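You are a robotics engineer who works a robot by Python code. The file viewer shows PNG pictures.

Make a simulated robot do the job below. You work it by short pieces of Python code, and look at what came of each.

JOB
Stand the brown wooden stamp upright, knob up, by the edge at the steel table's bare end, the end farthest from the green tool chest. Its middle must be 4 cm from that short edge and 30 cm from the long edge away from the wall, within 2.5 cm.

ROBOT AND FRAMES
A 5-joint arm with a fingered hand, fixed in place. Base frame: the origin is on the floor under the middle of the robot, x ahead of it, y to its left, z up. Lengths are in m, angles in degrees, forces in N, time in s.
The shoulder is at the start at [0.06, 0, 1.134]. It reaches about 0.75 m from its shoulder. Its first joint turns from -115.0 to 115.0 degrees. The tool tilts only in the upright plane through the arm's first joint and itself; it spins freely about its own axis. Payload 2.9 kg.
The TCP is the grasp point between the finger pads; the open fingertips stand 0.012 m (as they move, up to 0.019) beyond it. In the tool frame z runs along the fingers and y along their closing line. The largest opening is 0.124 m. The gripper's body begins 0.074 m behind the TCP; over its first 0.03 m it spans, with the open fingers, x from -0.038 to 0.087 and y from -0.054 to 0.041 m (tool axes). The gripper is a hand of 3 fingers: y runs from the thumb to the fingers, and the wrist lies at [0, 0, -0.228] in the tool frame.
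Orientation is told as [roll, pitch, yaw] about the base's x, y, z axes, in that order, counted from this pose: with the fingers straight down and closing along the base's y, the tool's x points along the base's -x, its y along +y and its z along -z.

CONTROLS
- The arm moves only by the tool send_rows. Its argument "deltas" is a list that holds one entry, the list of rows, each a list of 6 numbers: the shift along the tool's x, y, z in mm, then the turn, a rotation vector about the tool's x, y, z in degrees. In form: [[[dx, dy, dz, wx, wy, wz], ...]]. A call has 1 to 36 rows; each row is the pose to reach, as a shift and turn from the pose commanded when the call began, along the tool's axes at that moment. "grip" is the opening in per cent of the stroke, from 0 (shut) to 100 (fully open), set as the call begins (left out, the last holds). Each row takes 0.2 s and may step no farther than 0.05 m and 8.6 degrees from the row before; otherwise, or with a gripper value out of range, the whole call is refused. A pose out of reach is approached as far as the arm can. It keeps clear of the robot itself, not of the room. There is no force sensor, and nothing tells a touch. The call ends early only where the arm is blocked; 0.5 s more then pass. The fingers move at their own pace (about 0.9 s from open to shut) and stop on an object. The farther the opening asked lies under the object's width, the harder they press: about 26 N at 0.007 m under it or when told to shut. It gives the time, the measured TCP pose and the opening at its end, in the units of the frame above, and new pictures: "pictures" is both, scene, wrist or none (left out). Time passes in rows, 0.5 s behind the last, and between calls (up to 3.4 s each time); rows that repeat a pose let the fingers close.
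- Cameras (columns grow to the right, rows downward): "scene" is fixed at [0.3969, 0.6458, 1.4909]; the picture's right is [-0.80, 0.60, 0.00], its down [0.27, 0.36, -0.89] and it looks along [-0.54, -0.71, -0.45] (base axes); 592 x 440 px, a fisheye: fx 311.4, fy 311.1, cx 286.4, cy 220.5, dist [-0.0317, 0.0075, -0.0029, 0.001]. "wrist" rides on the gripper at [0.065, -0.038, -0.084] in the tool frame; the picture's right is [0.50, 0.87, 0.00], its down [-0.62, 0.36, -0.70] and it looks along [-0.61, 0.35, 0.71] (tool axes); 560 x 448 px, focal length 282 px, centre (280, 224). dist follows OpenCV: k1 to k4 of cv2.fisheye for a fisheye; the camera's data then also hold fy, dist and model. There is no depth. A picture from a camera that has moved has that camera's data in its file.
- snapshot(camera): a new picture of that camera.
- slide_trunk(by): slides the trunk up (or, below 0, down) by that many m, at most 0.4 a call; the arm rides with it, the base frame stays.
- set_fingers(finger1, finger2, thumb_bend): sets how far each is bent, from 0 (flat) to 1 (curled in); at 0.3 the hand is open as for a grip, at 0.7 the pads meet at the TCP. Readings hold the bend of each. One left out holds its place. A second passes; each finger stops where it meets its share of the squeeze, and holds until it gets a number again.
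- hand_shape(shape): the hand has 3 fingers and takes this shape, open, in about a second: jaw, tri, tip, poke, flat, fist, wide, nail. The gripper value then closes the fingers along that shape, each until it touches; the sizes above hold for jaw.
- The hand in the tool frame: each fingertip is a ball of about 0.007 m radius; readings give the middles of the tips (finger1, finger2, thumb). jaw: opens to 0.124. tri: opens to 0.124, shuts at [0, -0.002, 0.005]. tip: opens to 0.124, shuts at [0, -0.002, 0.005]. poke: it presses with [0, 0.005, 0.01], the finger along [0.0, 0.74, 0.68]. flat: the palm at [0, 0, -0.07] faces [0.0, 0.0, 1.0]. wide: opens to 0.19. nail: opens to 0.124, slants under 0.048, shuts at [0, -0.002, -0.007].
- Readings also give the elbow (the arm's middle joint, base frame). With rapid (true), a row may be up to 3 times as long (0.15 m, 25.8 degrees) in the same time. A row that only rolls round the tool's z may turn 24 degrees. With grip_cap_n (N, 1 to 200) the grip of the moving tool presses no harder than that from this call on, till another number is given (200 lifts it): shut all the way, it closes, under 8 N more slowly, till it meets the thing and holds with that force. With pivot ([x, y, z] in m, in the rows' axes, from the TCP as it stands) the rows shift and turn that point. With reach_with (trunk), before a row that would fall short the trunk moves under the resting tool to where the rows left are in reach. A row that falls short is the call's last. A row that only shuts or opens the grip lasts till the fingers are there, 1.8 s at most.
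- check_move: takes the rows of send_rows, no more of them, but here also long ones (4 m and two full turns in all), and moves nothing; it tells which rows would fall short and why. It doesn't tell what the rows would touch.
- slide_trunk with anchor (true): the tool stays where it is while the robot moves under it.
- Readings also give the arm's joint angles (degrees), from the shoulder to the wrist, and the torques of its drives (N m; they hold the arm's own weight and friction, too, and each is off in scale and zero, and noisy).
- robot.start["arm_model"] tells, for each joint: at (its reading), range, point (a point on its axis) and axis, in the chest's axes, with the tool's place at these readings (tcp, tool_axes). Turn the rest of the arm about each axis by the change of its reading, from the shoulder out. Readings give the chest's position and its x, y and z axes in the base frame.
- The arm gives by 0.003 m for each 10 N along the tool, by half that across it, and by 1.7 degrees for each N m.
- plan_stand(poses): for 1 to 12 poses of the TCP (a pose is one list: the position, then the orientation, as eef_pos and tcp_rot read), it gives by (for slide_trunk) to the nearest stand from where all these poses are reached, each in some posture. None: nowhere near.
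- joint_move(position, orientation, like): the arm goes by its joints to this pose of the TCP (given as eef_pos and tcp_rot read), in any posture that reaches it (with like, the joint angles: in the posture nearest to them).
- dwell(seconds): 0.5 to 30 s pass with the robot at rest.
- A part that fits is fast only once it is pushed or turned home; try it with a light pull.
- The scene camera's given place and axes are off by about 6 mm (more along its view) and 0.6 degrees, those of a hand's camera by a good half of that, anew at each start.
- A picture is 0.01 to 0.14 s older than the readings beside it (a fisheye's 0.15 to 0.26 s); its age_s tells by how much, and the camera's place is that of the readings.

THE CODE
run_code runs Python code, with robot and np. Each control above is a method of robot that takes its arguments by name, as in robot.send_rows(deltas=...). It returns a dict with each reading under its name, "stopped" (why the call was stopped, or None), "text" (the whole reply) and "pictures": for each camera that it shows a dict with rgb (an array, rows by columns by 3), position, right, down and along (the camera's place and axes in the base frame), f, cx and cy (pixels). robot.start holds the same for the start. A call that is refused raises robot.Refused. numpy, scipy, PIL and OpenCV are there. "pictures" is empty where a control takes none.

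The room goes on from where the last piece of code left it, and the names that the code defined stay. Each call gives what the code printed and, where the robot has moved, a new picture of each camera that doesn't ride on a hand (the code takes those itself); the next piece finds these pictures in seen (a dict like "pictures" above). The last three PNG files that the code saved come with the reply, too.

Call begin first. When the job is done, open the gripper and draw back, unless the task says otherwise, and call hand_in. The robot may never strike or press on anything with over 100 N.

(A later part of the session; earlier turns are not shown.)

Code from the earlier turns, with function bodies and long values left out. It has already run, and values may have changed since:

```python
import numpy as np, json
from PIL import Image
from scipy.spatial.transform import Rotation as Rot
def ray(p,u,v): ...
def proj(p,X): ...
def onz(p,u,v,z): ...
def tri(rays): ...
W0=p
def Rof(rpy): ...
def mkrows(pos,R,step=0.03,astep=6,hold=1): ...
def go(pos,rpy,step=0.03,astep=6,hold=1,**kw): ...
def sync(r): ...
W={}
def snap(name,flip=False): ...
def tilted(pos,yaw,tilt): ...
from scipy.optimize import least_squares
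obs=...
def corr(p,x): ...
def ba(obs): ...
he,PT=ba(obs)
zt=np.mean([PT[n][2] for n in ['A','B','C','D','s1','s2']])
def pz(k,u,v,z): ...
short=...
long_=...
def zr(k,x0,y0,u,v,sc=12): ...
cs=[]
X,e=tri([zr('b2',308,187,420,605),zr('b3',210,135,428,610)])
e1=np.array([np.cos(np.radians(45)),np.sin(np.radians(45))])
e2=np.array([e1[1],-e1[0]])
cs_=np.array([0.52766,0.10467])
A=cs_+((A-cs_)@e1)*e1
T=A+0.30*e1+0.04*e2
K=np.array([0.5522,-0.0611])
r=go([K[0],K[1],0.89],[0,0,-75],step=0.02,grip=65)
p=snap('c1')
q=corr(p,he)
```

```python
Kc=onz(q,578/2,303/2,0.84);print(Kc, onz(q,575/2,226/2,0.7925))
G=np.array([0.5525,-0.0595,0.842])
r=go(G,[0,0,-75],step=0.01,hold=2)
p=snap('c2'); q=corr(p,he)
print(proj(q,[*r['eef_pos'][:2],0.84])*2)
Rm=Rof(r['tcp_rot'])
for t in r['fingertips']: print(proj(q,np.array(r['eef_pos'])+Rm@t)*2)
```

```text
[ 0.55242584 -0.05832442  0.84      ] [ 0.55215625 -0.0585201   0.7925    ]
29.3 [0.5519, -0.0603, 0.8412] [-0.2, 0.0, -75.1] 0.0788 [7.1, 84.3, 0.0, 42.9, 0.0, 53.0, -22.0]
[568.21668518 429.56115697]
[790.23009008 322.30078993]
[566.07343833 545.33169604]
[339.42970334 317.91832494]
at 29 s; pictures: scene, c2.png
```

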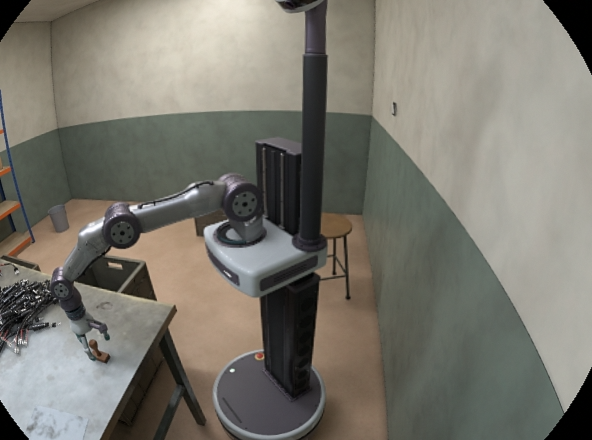

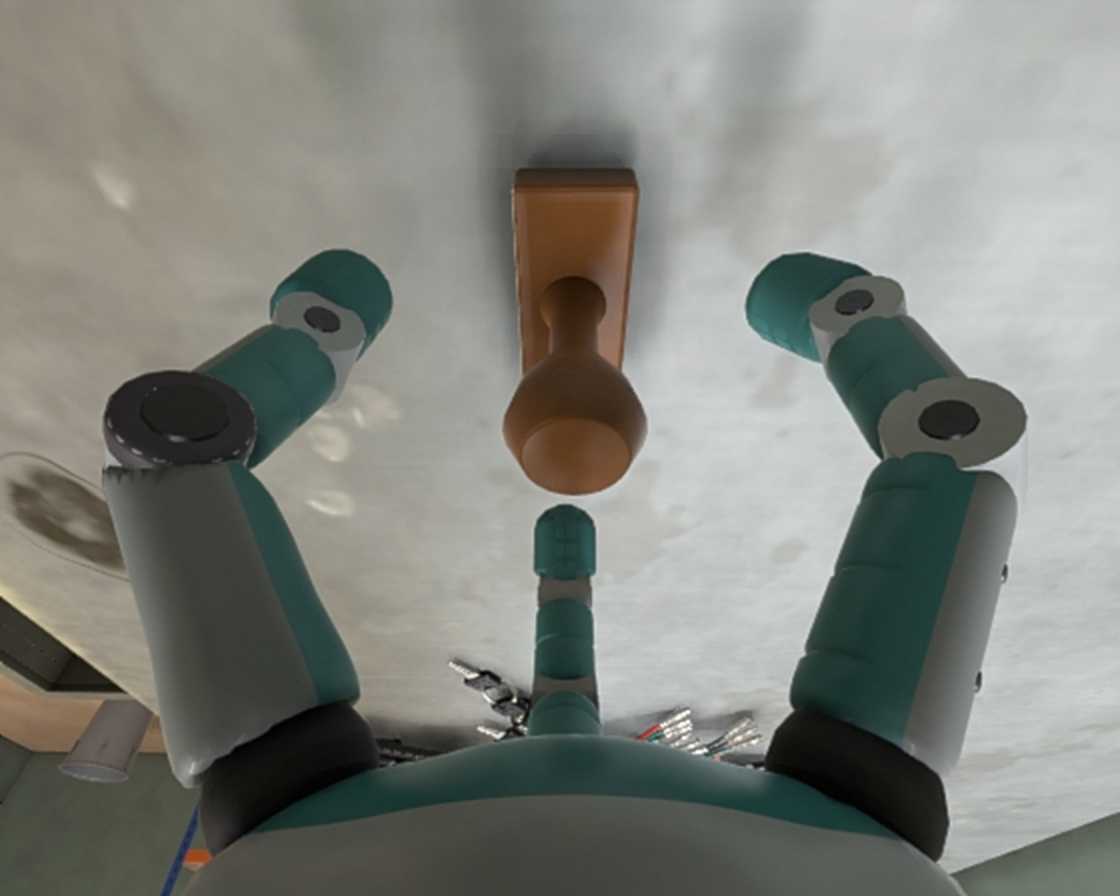

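```python
G=np.array([0.5530,-0.0582,0.840])
r=go(G,[0,0,-75],step=0.01,hold=1)
r=go(G,[0,0,-75],hold=8,grip=0,grip_cap_n=7)
print(r['text'])
p=snap('c3')
```

```text
29.8 [0.5525, -0.0587, 0.8406] [-0.2, 0.0, -75.1] 0.0788 [7.0, 84.6, 0.0, 42.6, 0.0, 53.0, -21.8]
34.0 [0.5526, -0.0589, 0.8407] [-0.2, 0.0, -75.1] 0.0149 [7.0, 84.5, 0.0, 42.6, 0.0, 52.9, -21.8]
time_s: 34.0
eef_pos: [0.5526, -0.0589, 0.8407]
tcp_rot: [-0.2, 0.0, -75.1]
opening: 0.0149
shape: jaw
bend: [0.64, 0.64, 0.67]
fingertips: [[0.0134, 0.0077, 0.0037], [-0.0142, 0.0084, 0.0047], [-0.0001, -0.0092, 0.0044]]
joint angles: [7.0, 84.5, 0.0, 42.6, 0.0, 52.9, -21.8]
joint torques: [1.08, -14.14, -0.07, -1.49, 0.03, -0.08, 0.04]
elbow: [0.3521, -0.0355, 1.1776]
joints allow a turn about the tool's z of: [190.0, -150.0]
trunk travel left (down, up): [-0.725, 0.265]
chest position: [0.0014, 0.0005, 1.1831]
chest axes: [[1.0, 0.0, -0.0014], [0.0, 1.0, -0.0009], [0.0014, 0.0009, 1.0]]
at 34 s; pictures: scene, c3.png
```

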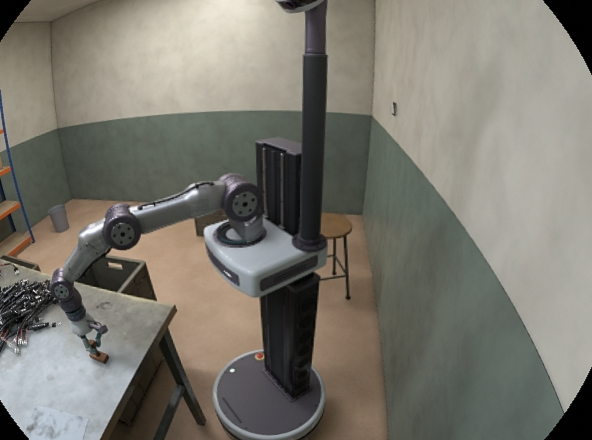

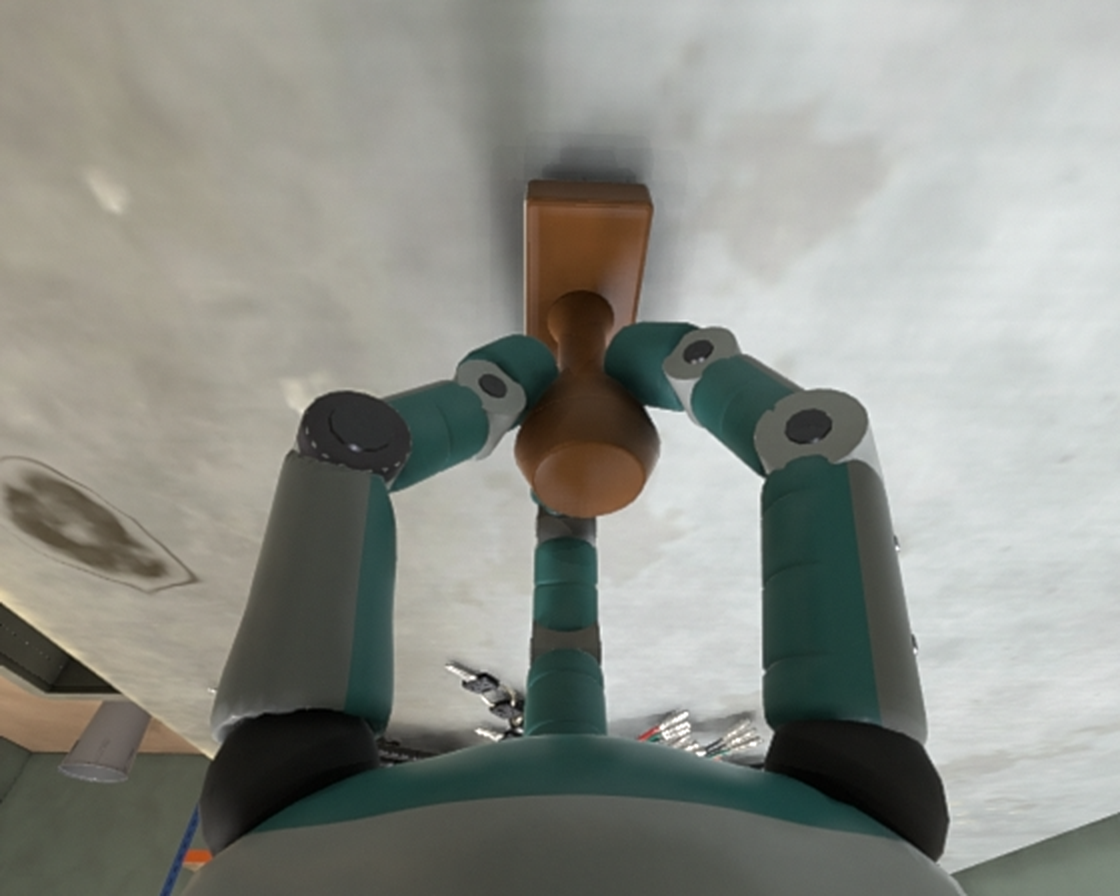

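```python
r=go(G+[0,0,0.02],[0,0,-75],step=0.005,hold=2)
print(r['fingertips'])
p=snap('c4')
Image.fromarray(np.hstack([W[k]['rgb'][70:270,230:350] for k in ['c2','c3','c4']])).resize((1800,1000),Image.BICUBIC).save('cmp.png')
sc=robot.snapshot(camera='scene')['pictures']['scene']
Image.fromarray(sc['rgb'][300:390,50:140]).resize((900,900),Image.BICUBIC).save('sz.png')
```

```text
35.9 [0.5521, -0.0592, 0.8591] [-0.2, 0.0, -75.1] 0.0147 [7.0, 80.9, 0.0, 46.2, 0.0, 53.0, -21.8]
[[0.0134, 0.0077, 0.0037], [-0.0142, 0.0084, 0.0047], [-0.0001, -0.0092, 0.0044]]
at 36 s; pictures: scene, c4.png, cmp.png, sz.png
```

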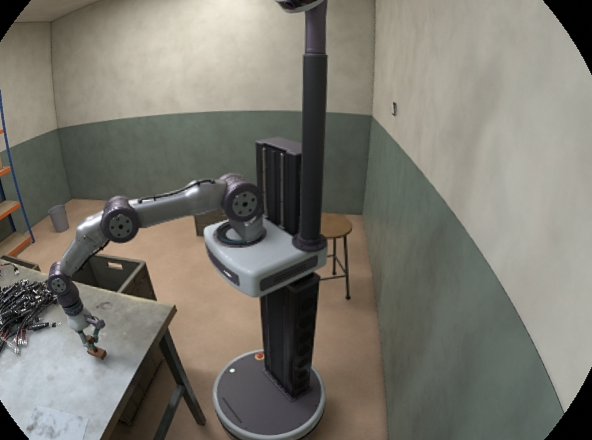

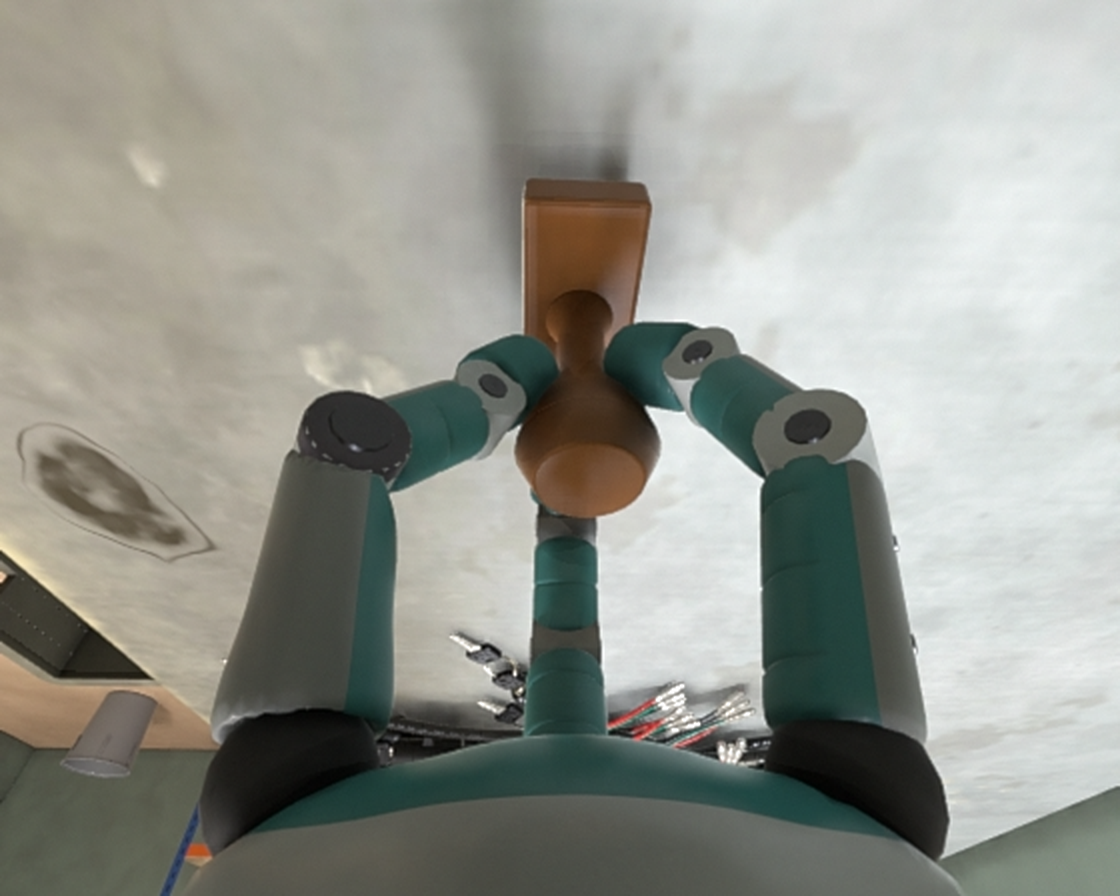

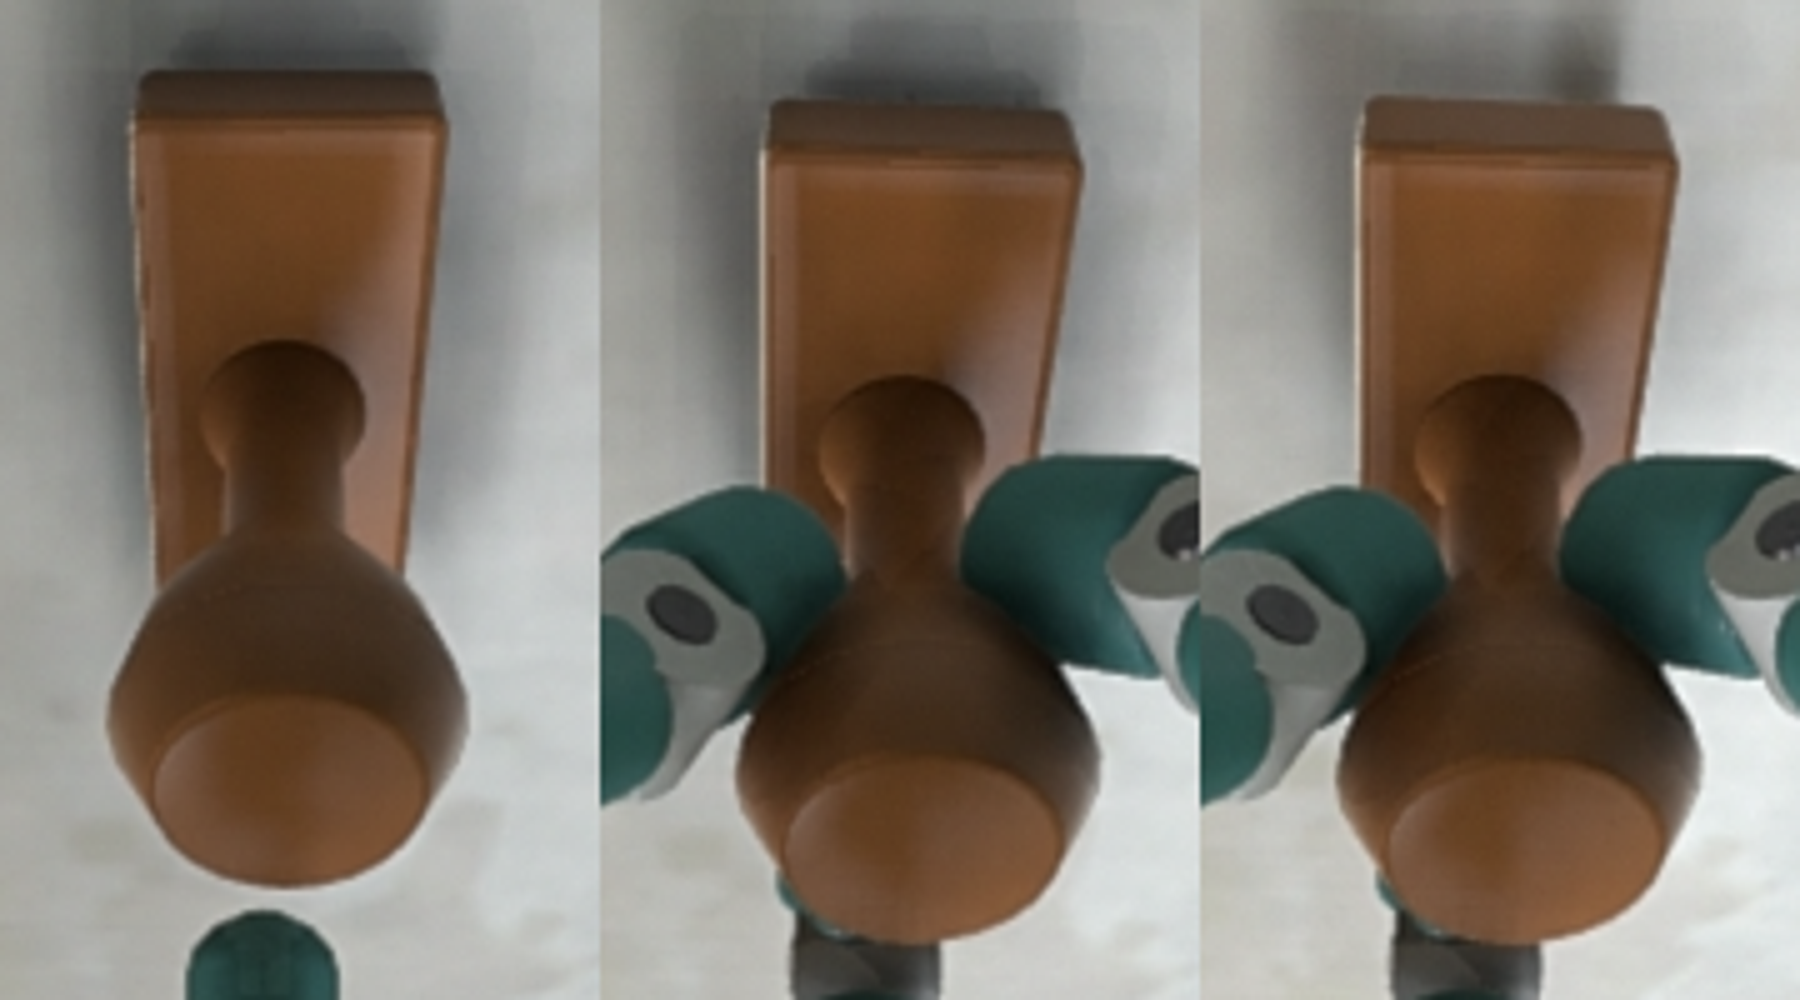

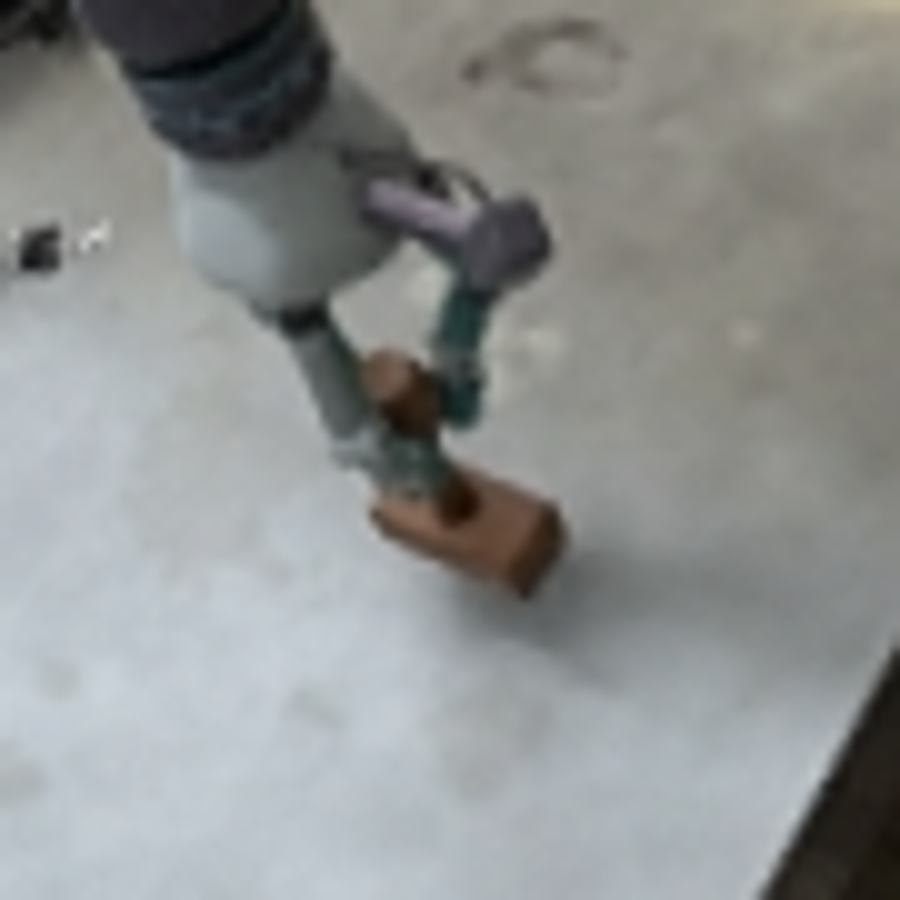

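```python
q=corr(W['c4'],he); e=np.array(r['eef_pos'])
zb=0.7914+0.0035+(0.8591-0.8407)
nb=onz(q,230+(1498-1200)/5,70+445/5,zb+0.001); off=(nb-e)[:2]; print('offset',off)
H=np.r_[T-off,0.86]
r=go(H,[0,0,-75],step=0.008,hold=2)
p=snap('d1'); q=corr(p,he)
print([ (proj(q,np.r_[A+a*e1,zt])*2).round() for a in (0.2,0.3,0.4)])
```

```text
offset [0.00286595 0.00148219]
39.2 [0.4847, 0.0045, 0.8603] [-0.2, 0.0, -75.1] 0.0158 [-0.6, 66.9, 0.0, 83.6, 0.0, 29.7, -14.3]
[array([213., 101.]), array([586., 103.]), array([962., 106.])]
at 39 s; pictures: scene, d1.png
```

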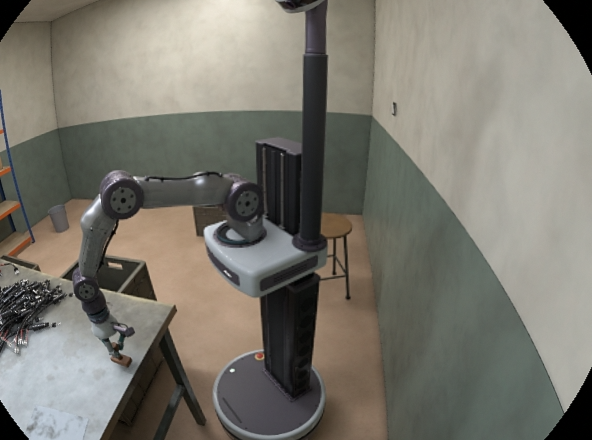

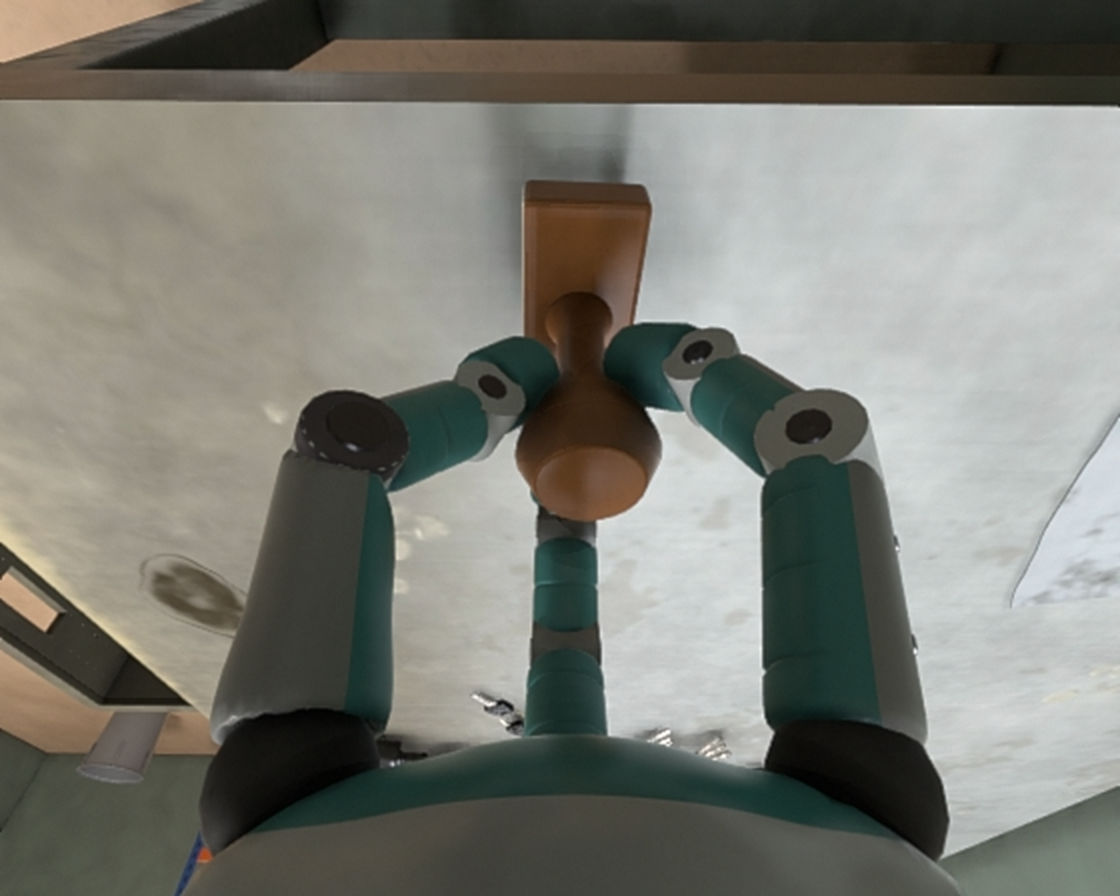

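```python
H[:2]+=[-0.0005,0.001]
ks=['d1']
for i,z in enumerate([0.842,0.838,0.8355]):
    r=go(np.r_[H[:2],z],[0,0,-75],step=0.004,hold=2); print(r['joint torques'],r['fingertips'])
    W['e%d'%i]=robot.snapshot(camera='wrist')['pictures']['wrist']; ks.append('e%d'%i)
Image.fromarray(np.hstack([W[k]['rgb'][40:270,240:345] for k in ks])).resize((1680,920),Image.BICUBIC).save('cmp.png')
```

```text
41.1 [0.4824, 0.0056, 0.8423] [-0.2, 0.0, -75.1] 0.0155 [-0.7, 69.8, 0.0, 82.2, 0.0, 28.1, -14.2]
[1.38, -13.28, 0.05, -0.82, 0.07, -0.15, 0.0] [[0.0134, 0.0077, 0.0037], [-0.0132, 0.0076, 0.0038], [-0.0001, -0.0092, 0.0044]]
42.4 [0.4832, 0.0072, 0.8379] [-0.2, 0.0, -75.1] 0.0153 [-0.7, 70.6, 0.0, 81.6, 0.0, 27.9, -14.2]
[1.16, -12.89, 0.08, -0.83, 0.06, -0.11, 0.02] [[0.0131, 0.0082, 0.004], [-0.0132, 0.0076, 0.0038], [-0.0001, -0.0092, 0.0044]]
43.5 [0.4833, 0.0062, 0.8344] [-0.2, 0.0, -75.2] 0.015 [-0.7, 71.0, 0.0, 81.2, 0.0, 27.8, -14.2]
[0.88, -12.31, -0.17, -1.11, 0.05, -0.08, 0.06] [[0.0117, 0.0055, 0.0032], [-0.0107, 0.0055, 0.003], [-0.0003, -0.0087, 0.003]]
at 43 s; pictures: scene, cmp.png
```

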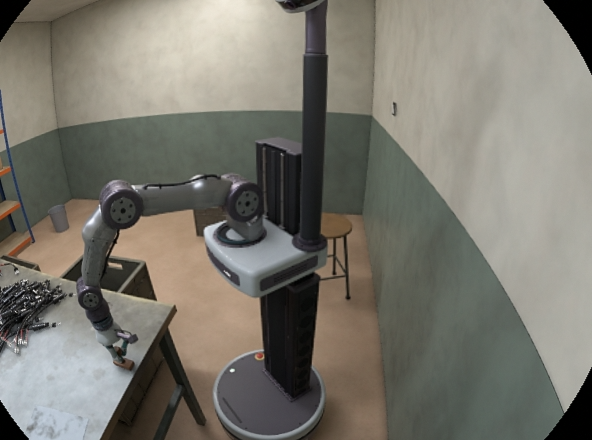

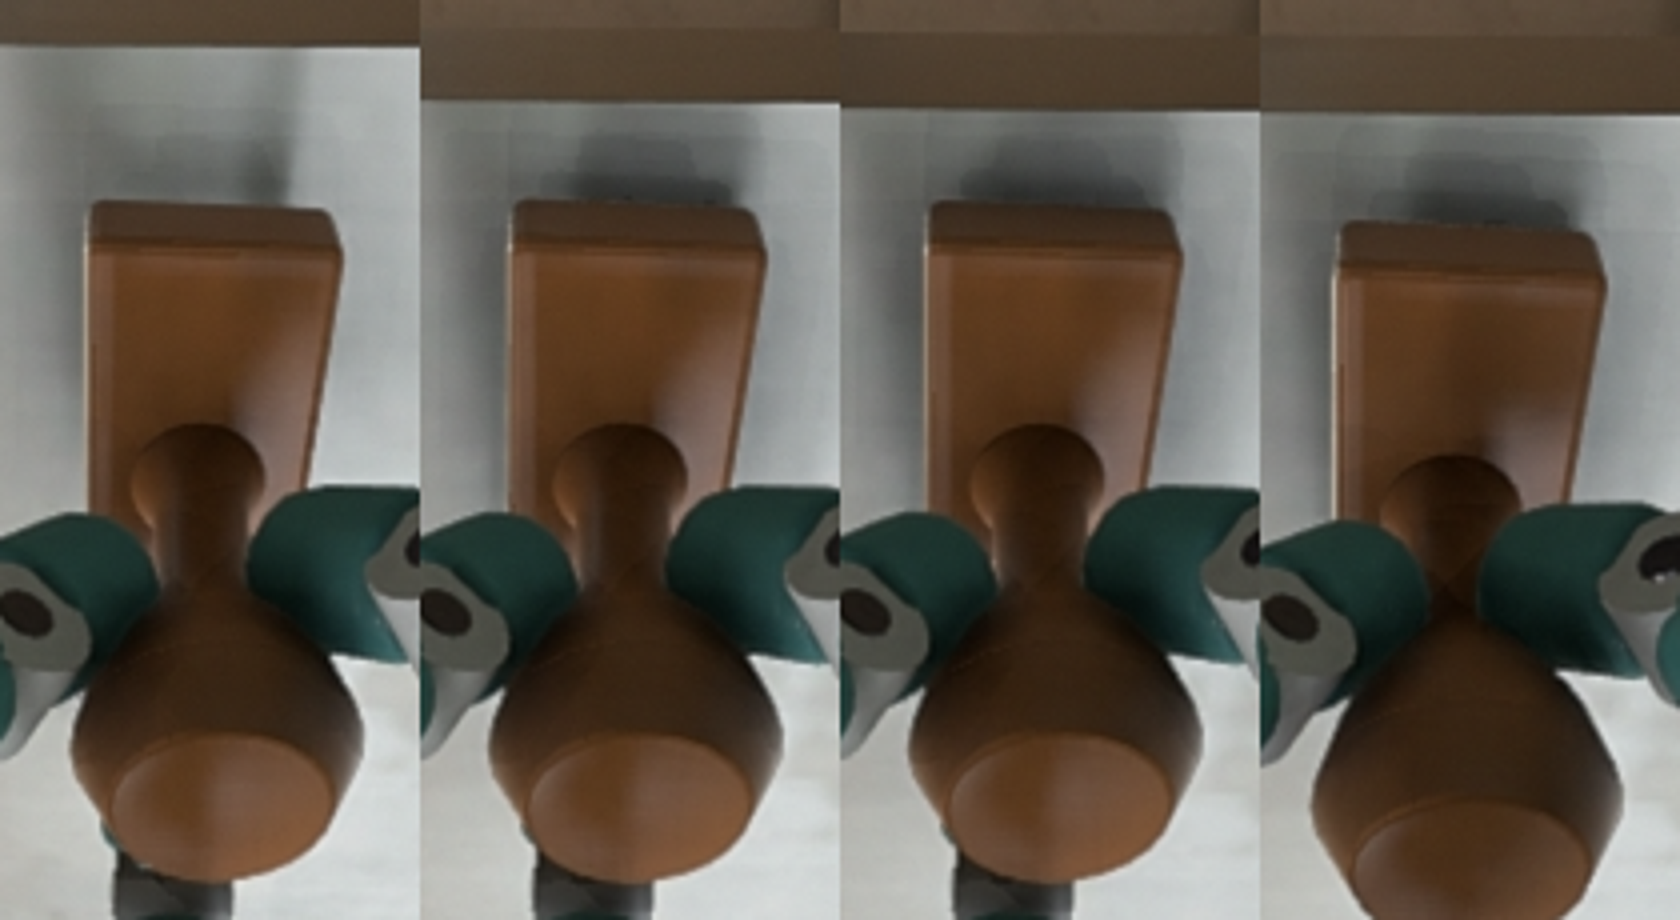

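```python
def edges(k,v):
    im=W[k]['rgb'].astype(float); row=(im[v,:,0]-im[v,:,2]); row=row/ (im[v].sum(1)+30)
    seg=row[240:345]; th=0.5*np.median(seg[seg>0.1]); idx=np.where(seg>th)[0]; a,b=idx[0],idx[-1]
    l=a-(seg[a]-th)/(seg[a]-seg[a-1]); rr=b+(seg[b]-th)/(seg[b]-seg[b+1])
    return 240.5+l,240.5+rr
def bw(k,pts,z):
    q=corr(W[k],he); a,b=[onz(q,*p_,z) for p_ in pts]; return np.linalg.norm(a-b),(a+b)/2
pc2=[(230+133/5,70+122/5),(230+447/5,70+122/5)]
w0,m0=bw('c2',pc2,0.7914); print(w0,m0)
for k,pts in [('e0',[(240+(509-420)/4,40+246/4),(240+(766-420)/4,40+253/4)]),('e1',[(240+(926-840)/4,40+246/4),(240+(1183-840)/4,40+253/4)]),('e2',[(240+(1335-1260)/4,40+268/4),(240+(1606-1260)/4,40+276/4)])]:
    w,m=bw(k,pts,0.7914); cz=corr(W[k],he)['position'][2]; z=cz-(cz-0.7914)*w0/w
    m=bw(k,pts,z)[1]; print(k,w,z-0.7914,(m[:2]-A)@e1,(m[:2]-A)@e2)
Image.fromarray(np.hstack([W[k]['rgb'][60:290,230:350] for k in ['c2','e1','e2']])).resize((1800,1150),Image.BICUBIC).save('cmp.png')
```

```text
0.02868294594847624 [ 0.53173907 -0.03818596  0.7914    ]
e0 0.029948518160800748 0.005630575701722318 0.30003310340040873 0.008220114956475707
e1 0.028950178508447444 0.0011883522251571188 0.2999819726546047 0.009271082322000648
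e2 0.030449774957286707 0.00735450895995815 0.29961934736082463 0.006917319404143992
at 43 s; pictures: cmp.png
```

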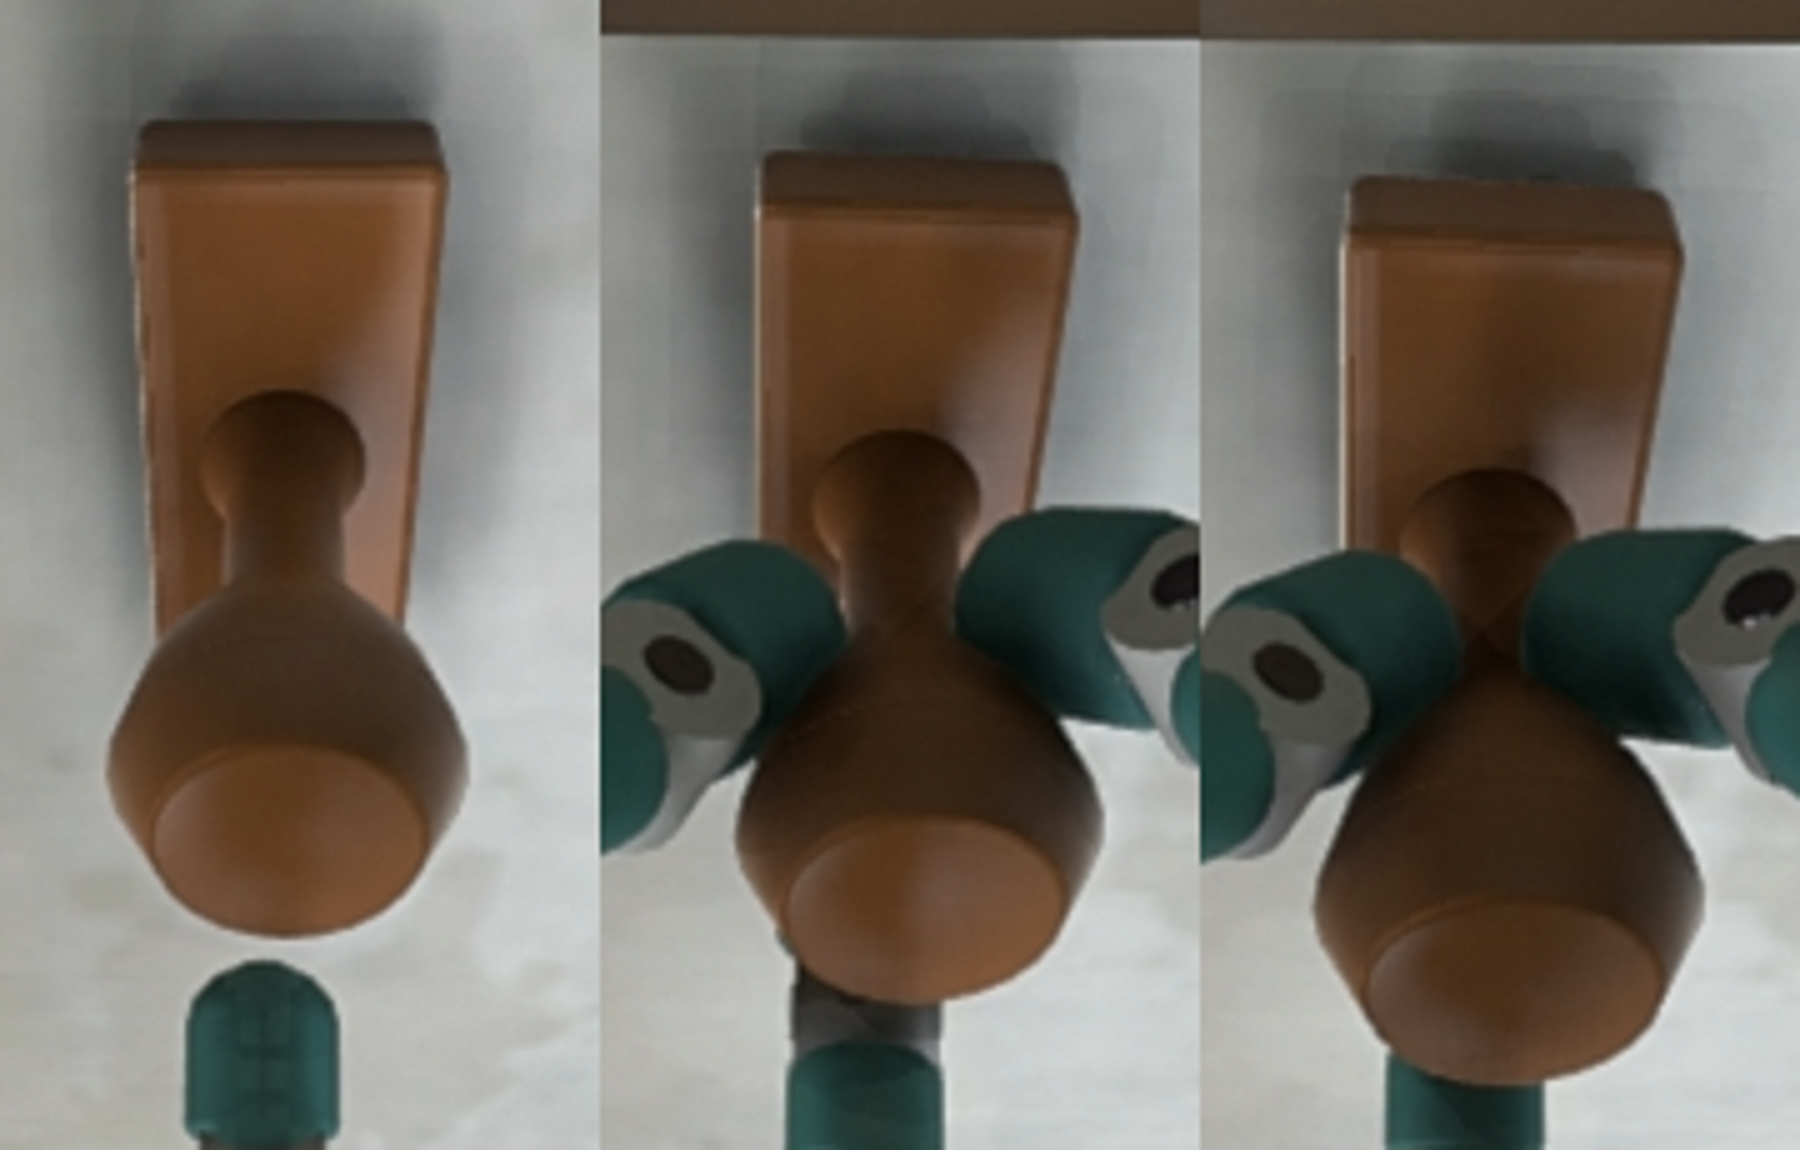

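```python
H[:2]+=0.002*e2
ks=['e2']
for i,z in enumerate([0.832,0.830,0.828]):
    r=go(np.r_[H[:2],z],[0,0,-75],step=0.002,hold=2); print(r['joint torques'],r['fingertips'])
    W['f%d'%i]=robot.snapshot(camera='wrist')['pictures']['wrist']; ks.append('f%d'%i)
Image.fromarray(np.hstack([W[k]['rgb'][60:290,240:345] for k in ks])).resize((1680,920),Image.BICUBIC).save('cmp.png')
```

```text
45.0 [0.4846, 0.0042, 0.8311] [-0.2, 0.1, -75.1] 0.015 [-0.5, 71.6, 0.0, 80.7, 0.0, 27.8, -14.4]
[1.26, -13.14, -0.14, -0.95, 0.03, -0.09, 0.03] [[0.0117, 0.0055, 0.0032], [-0.0107, 0.0055, 0.003], [-0.0003, -0.0087, 0.003]]
46.3 [0.4846, 0.0052, 0.8297] [-0.2, 0.1, -75.1] 0.0151 [-0.5, 72.0, 0.0, 80.2, 0.0, 27.9, -14.3]
[1.25, -13.34, 0.01, -0.79, 0.08, -0.1, 0.06] [[0.0117, 0.0055, 0.0032], [-0.0107, 0.0055, 0.003], [0.0002, -0.0072, 0.0028]]
47.6 [0.4855, 0.0044, 0.8267] [-0.2, 0.1, -75.1] 0.0151 [-0.4, 72.4, 0.0, 80.0, 0.0, 27.7, -14.4]
[1.16, -12.99, 0.12, -0.87, 0.07, -0.1, 0.05] [[0.0117, 0.0055, 0.0032], [-0.0107, 0.0055, 0.003], [0.0002, -0.0072, 0.0028]]
at 48 s; pictures: scene, cmp.png
```

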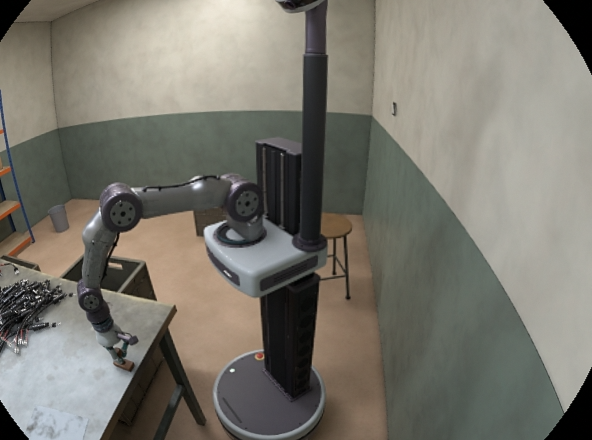

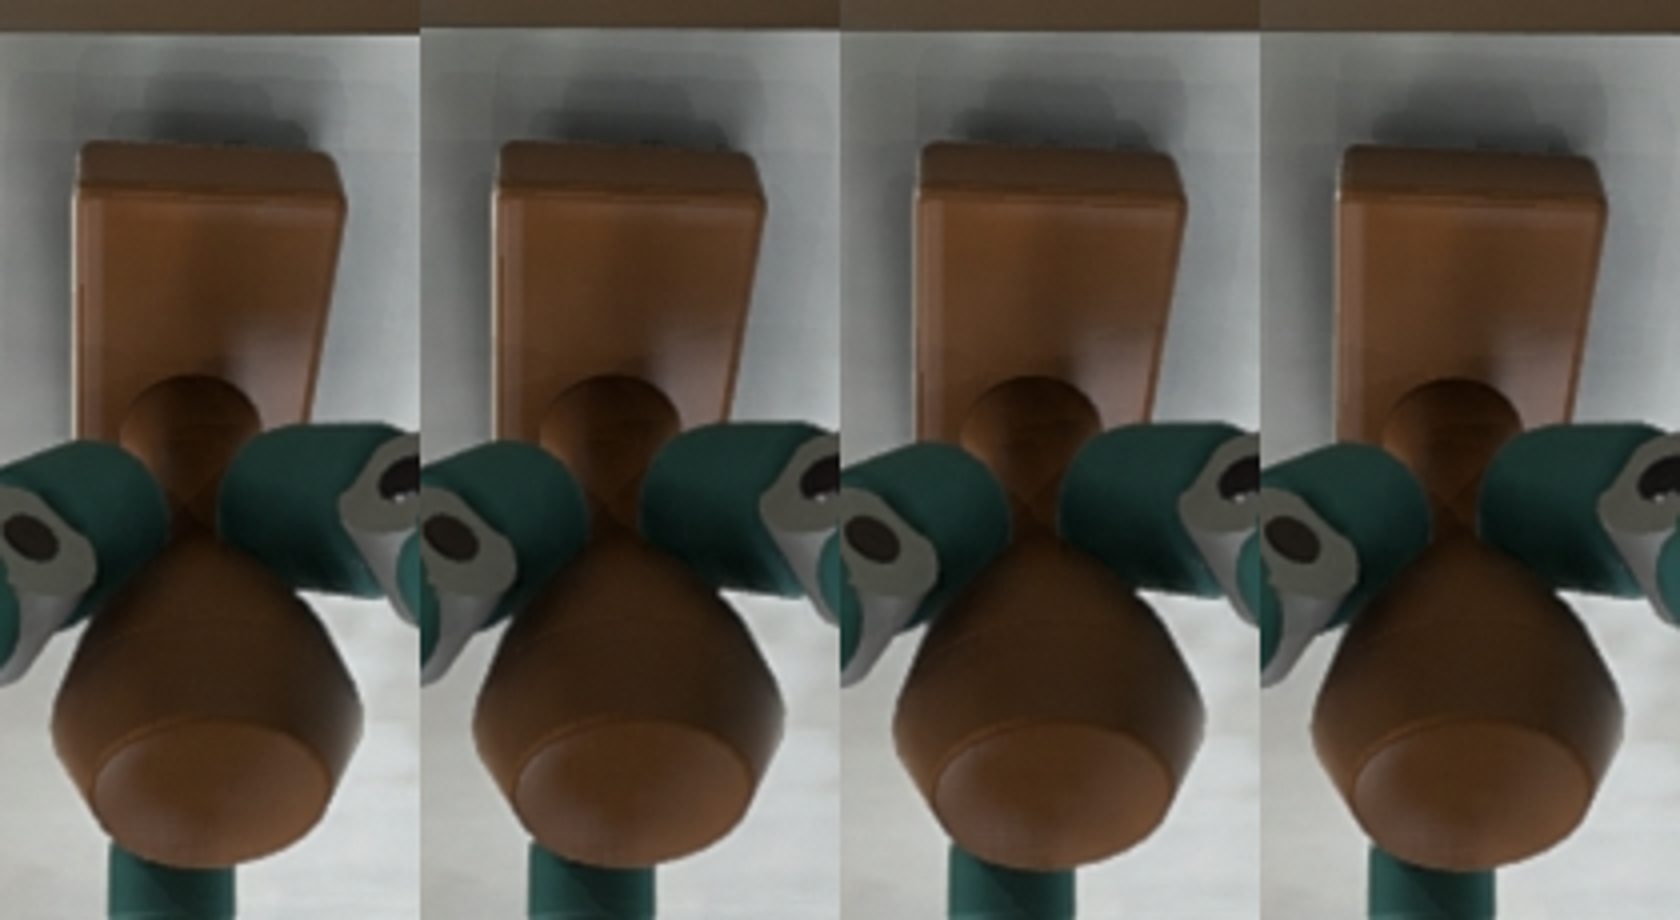

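```python
r=go(np.r_[H[:2],0.8263],[0,0,-75],step=0.002,hold=2); print(r['joint torques'],r['fingertips'])
W['f3']=robot.snapshot(camera='wrist')['pictures']['wrist']
Image.fromarray(np.hstack([W[k]['rgb'][60:290,240:345] for k in ['f0','f1','f2','f3']])).resize((1680,920),Image.BICUBIC).save('cmp.png')
```

```text
48.7 [0.4856, 0.0042, 0.826] [-0.2, 0.1, -75.1] 0.0149 [-0.4, 72.7, 0.0, 79.6, 0.0, 27.8, -14.4]
[1.04, -12.09, -0.21, -0.94, 0.08, -0.14, 0.03] [[0.0102, 0.0053, 0.0028], [-0.01, 0.0061, 0.0033], [0.0002, -0.0072, 0.0028]]
at 49 s; pictures: scene, cmp.png
```

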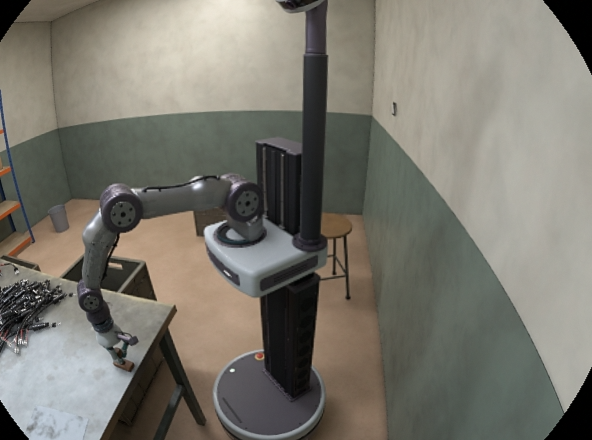

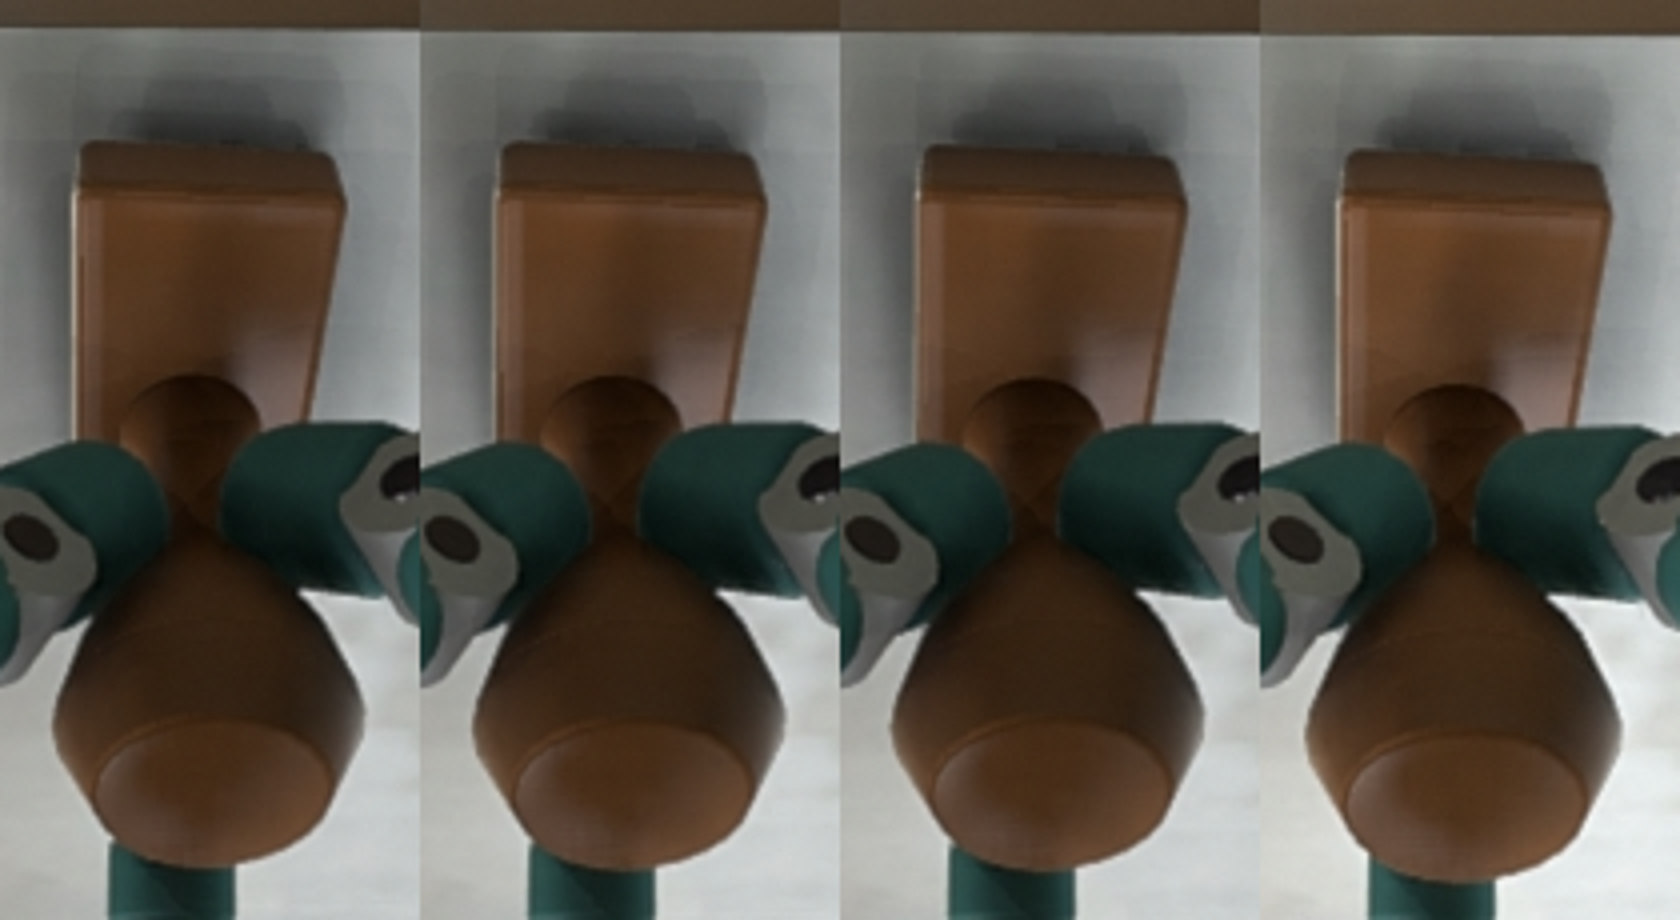

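```python
P=np.r_[H[:2],0.8263]
for g in (20,35,65):
    r=go(P,[0,0,-75],hold=3,grip=g)
print(r['fingertips'])
snap('g1');
```

```text
50.2 [0.4857, 0.0043, 0.8256] [-0.2, 0.1, -75.1] 0.0246 [-0.4, 72.8, 0.0, 79.6, 0.0, 27.8, -14.4]
51.6 [0.4857, 0.0043, 0.8256] [-0.2, 0.1, -75.1] 0.0437 [-0.4, 72.8, 0.0, 79.6, 0.0, 27.8, -14.4]
53.0 [0.4857, 0.0043, 0.8256] [-0.2, 0.1, -75.1] 0.0793 [-0.4, 72.8, 0.0, 79.6, 0.0, 27.8, -14.4]
[[0.0416, 0.0233, 0.0052], [-0.0398, 0.0234, 0.0048], [-0.0001, -0.0467, 0.0053]]
at 53 s; pictures: scene, g1.png
```

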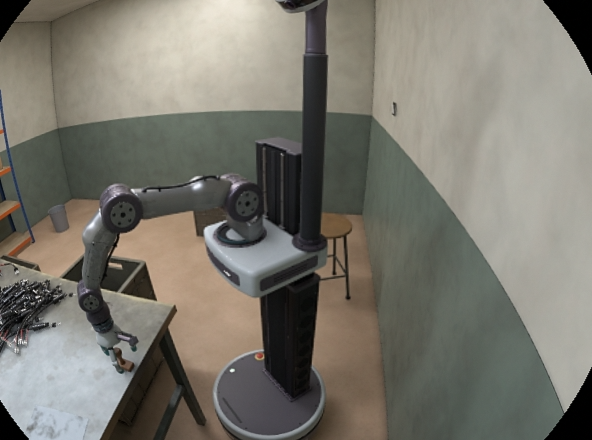

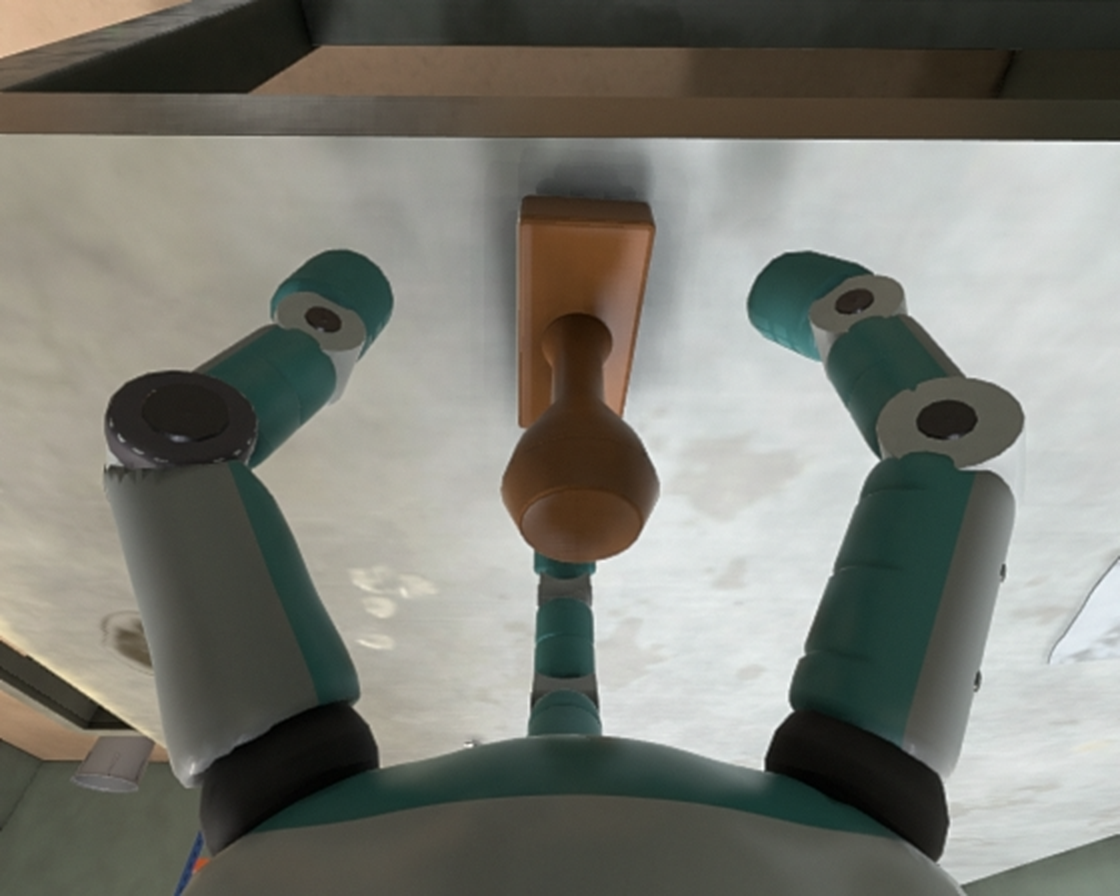

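```python
r=go(np.r_[H[:2],0.93],[0,0,-75],step=0.015)
snap('g2')
r=go([0.36,0.0,1.03],[0,0,-80],step=0.025,grip=100)
snap('g3')
robot.dwell(seconds=2)
sc=robot.snapshot(camera='scene')['pictures']['scene']
Image.fromarray(sc['rgb'][270:440,30:200]).resize((1020,1020),Image.BICUBIC).save('sz.png')
```

```text
54.8 [0.4842, 0.0044, 0.93] [-0.2, 0.1, -75.1] 0.0793 [-0.4, 56.2, 0.0, 87.1, 0.0, 36.8, -14.4]
57.4 [0.3595, -0.0017, 1.0286] [-0.1, -0.1, -79.9] 0.124 [0.3, 25.5, 0.0, 124.0, 0.0, 30.6, -10.4]
at 59 s; pictures: scene, g2.png, g3.png, sz.png
```

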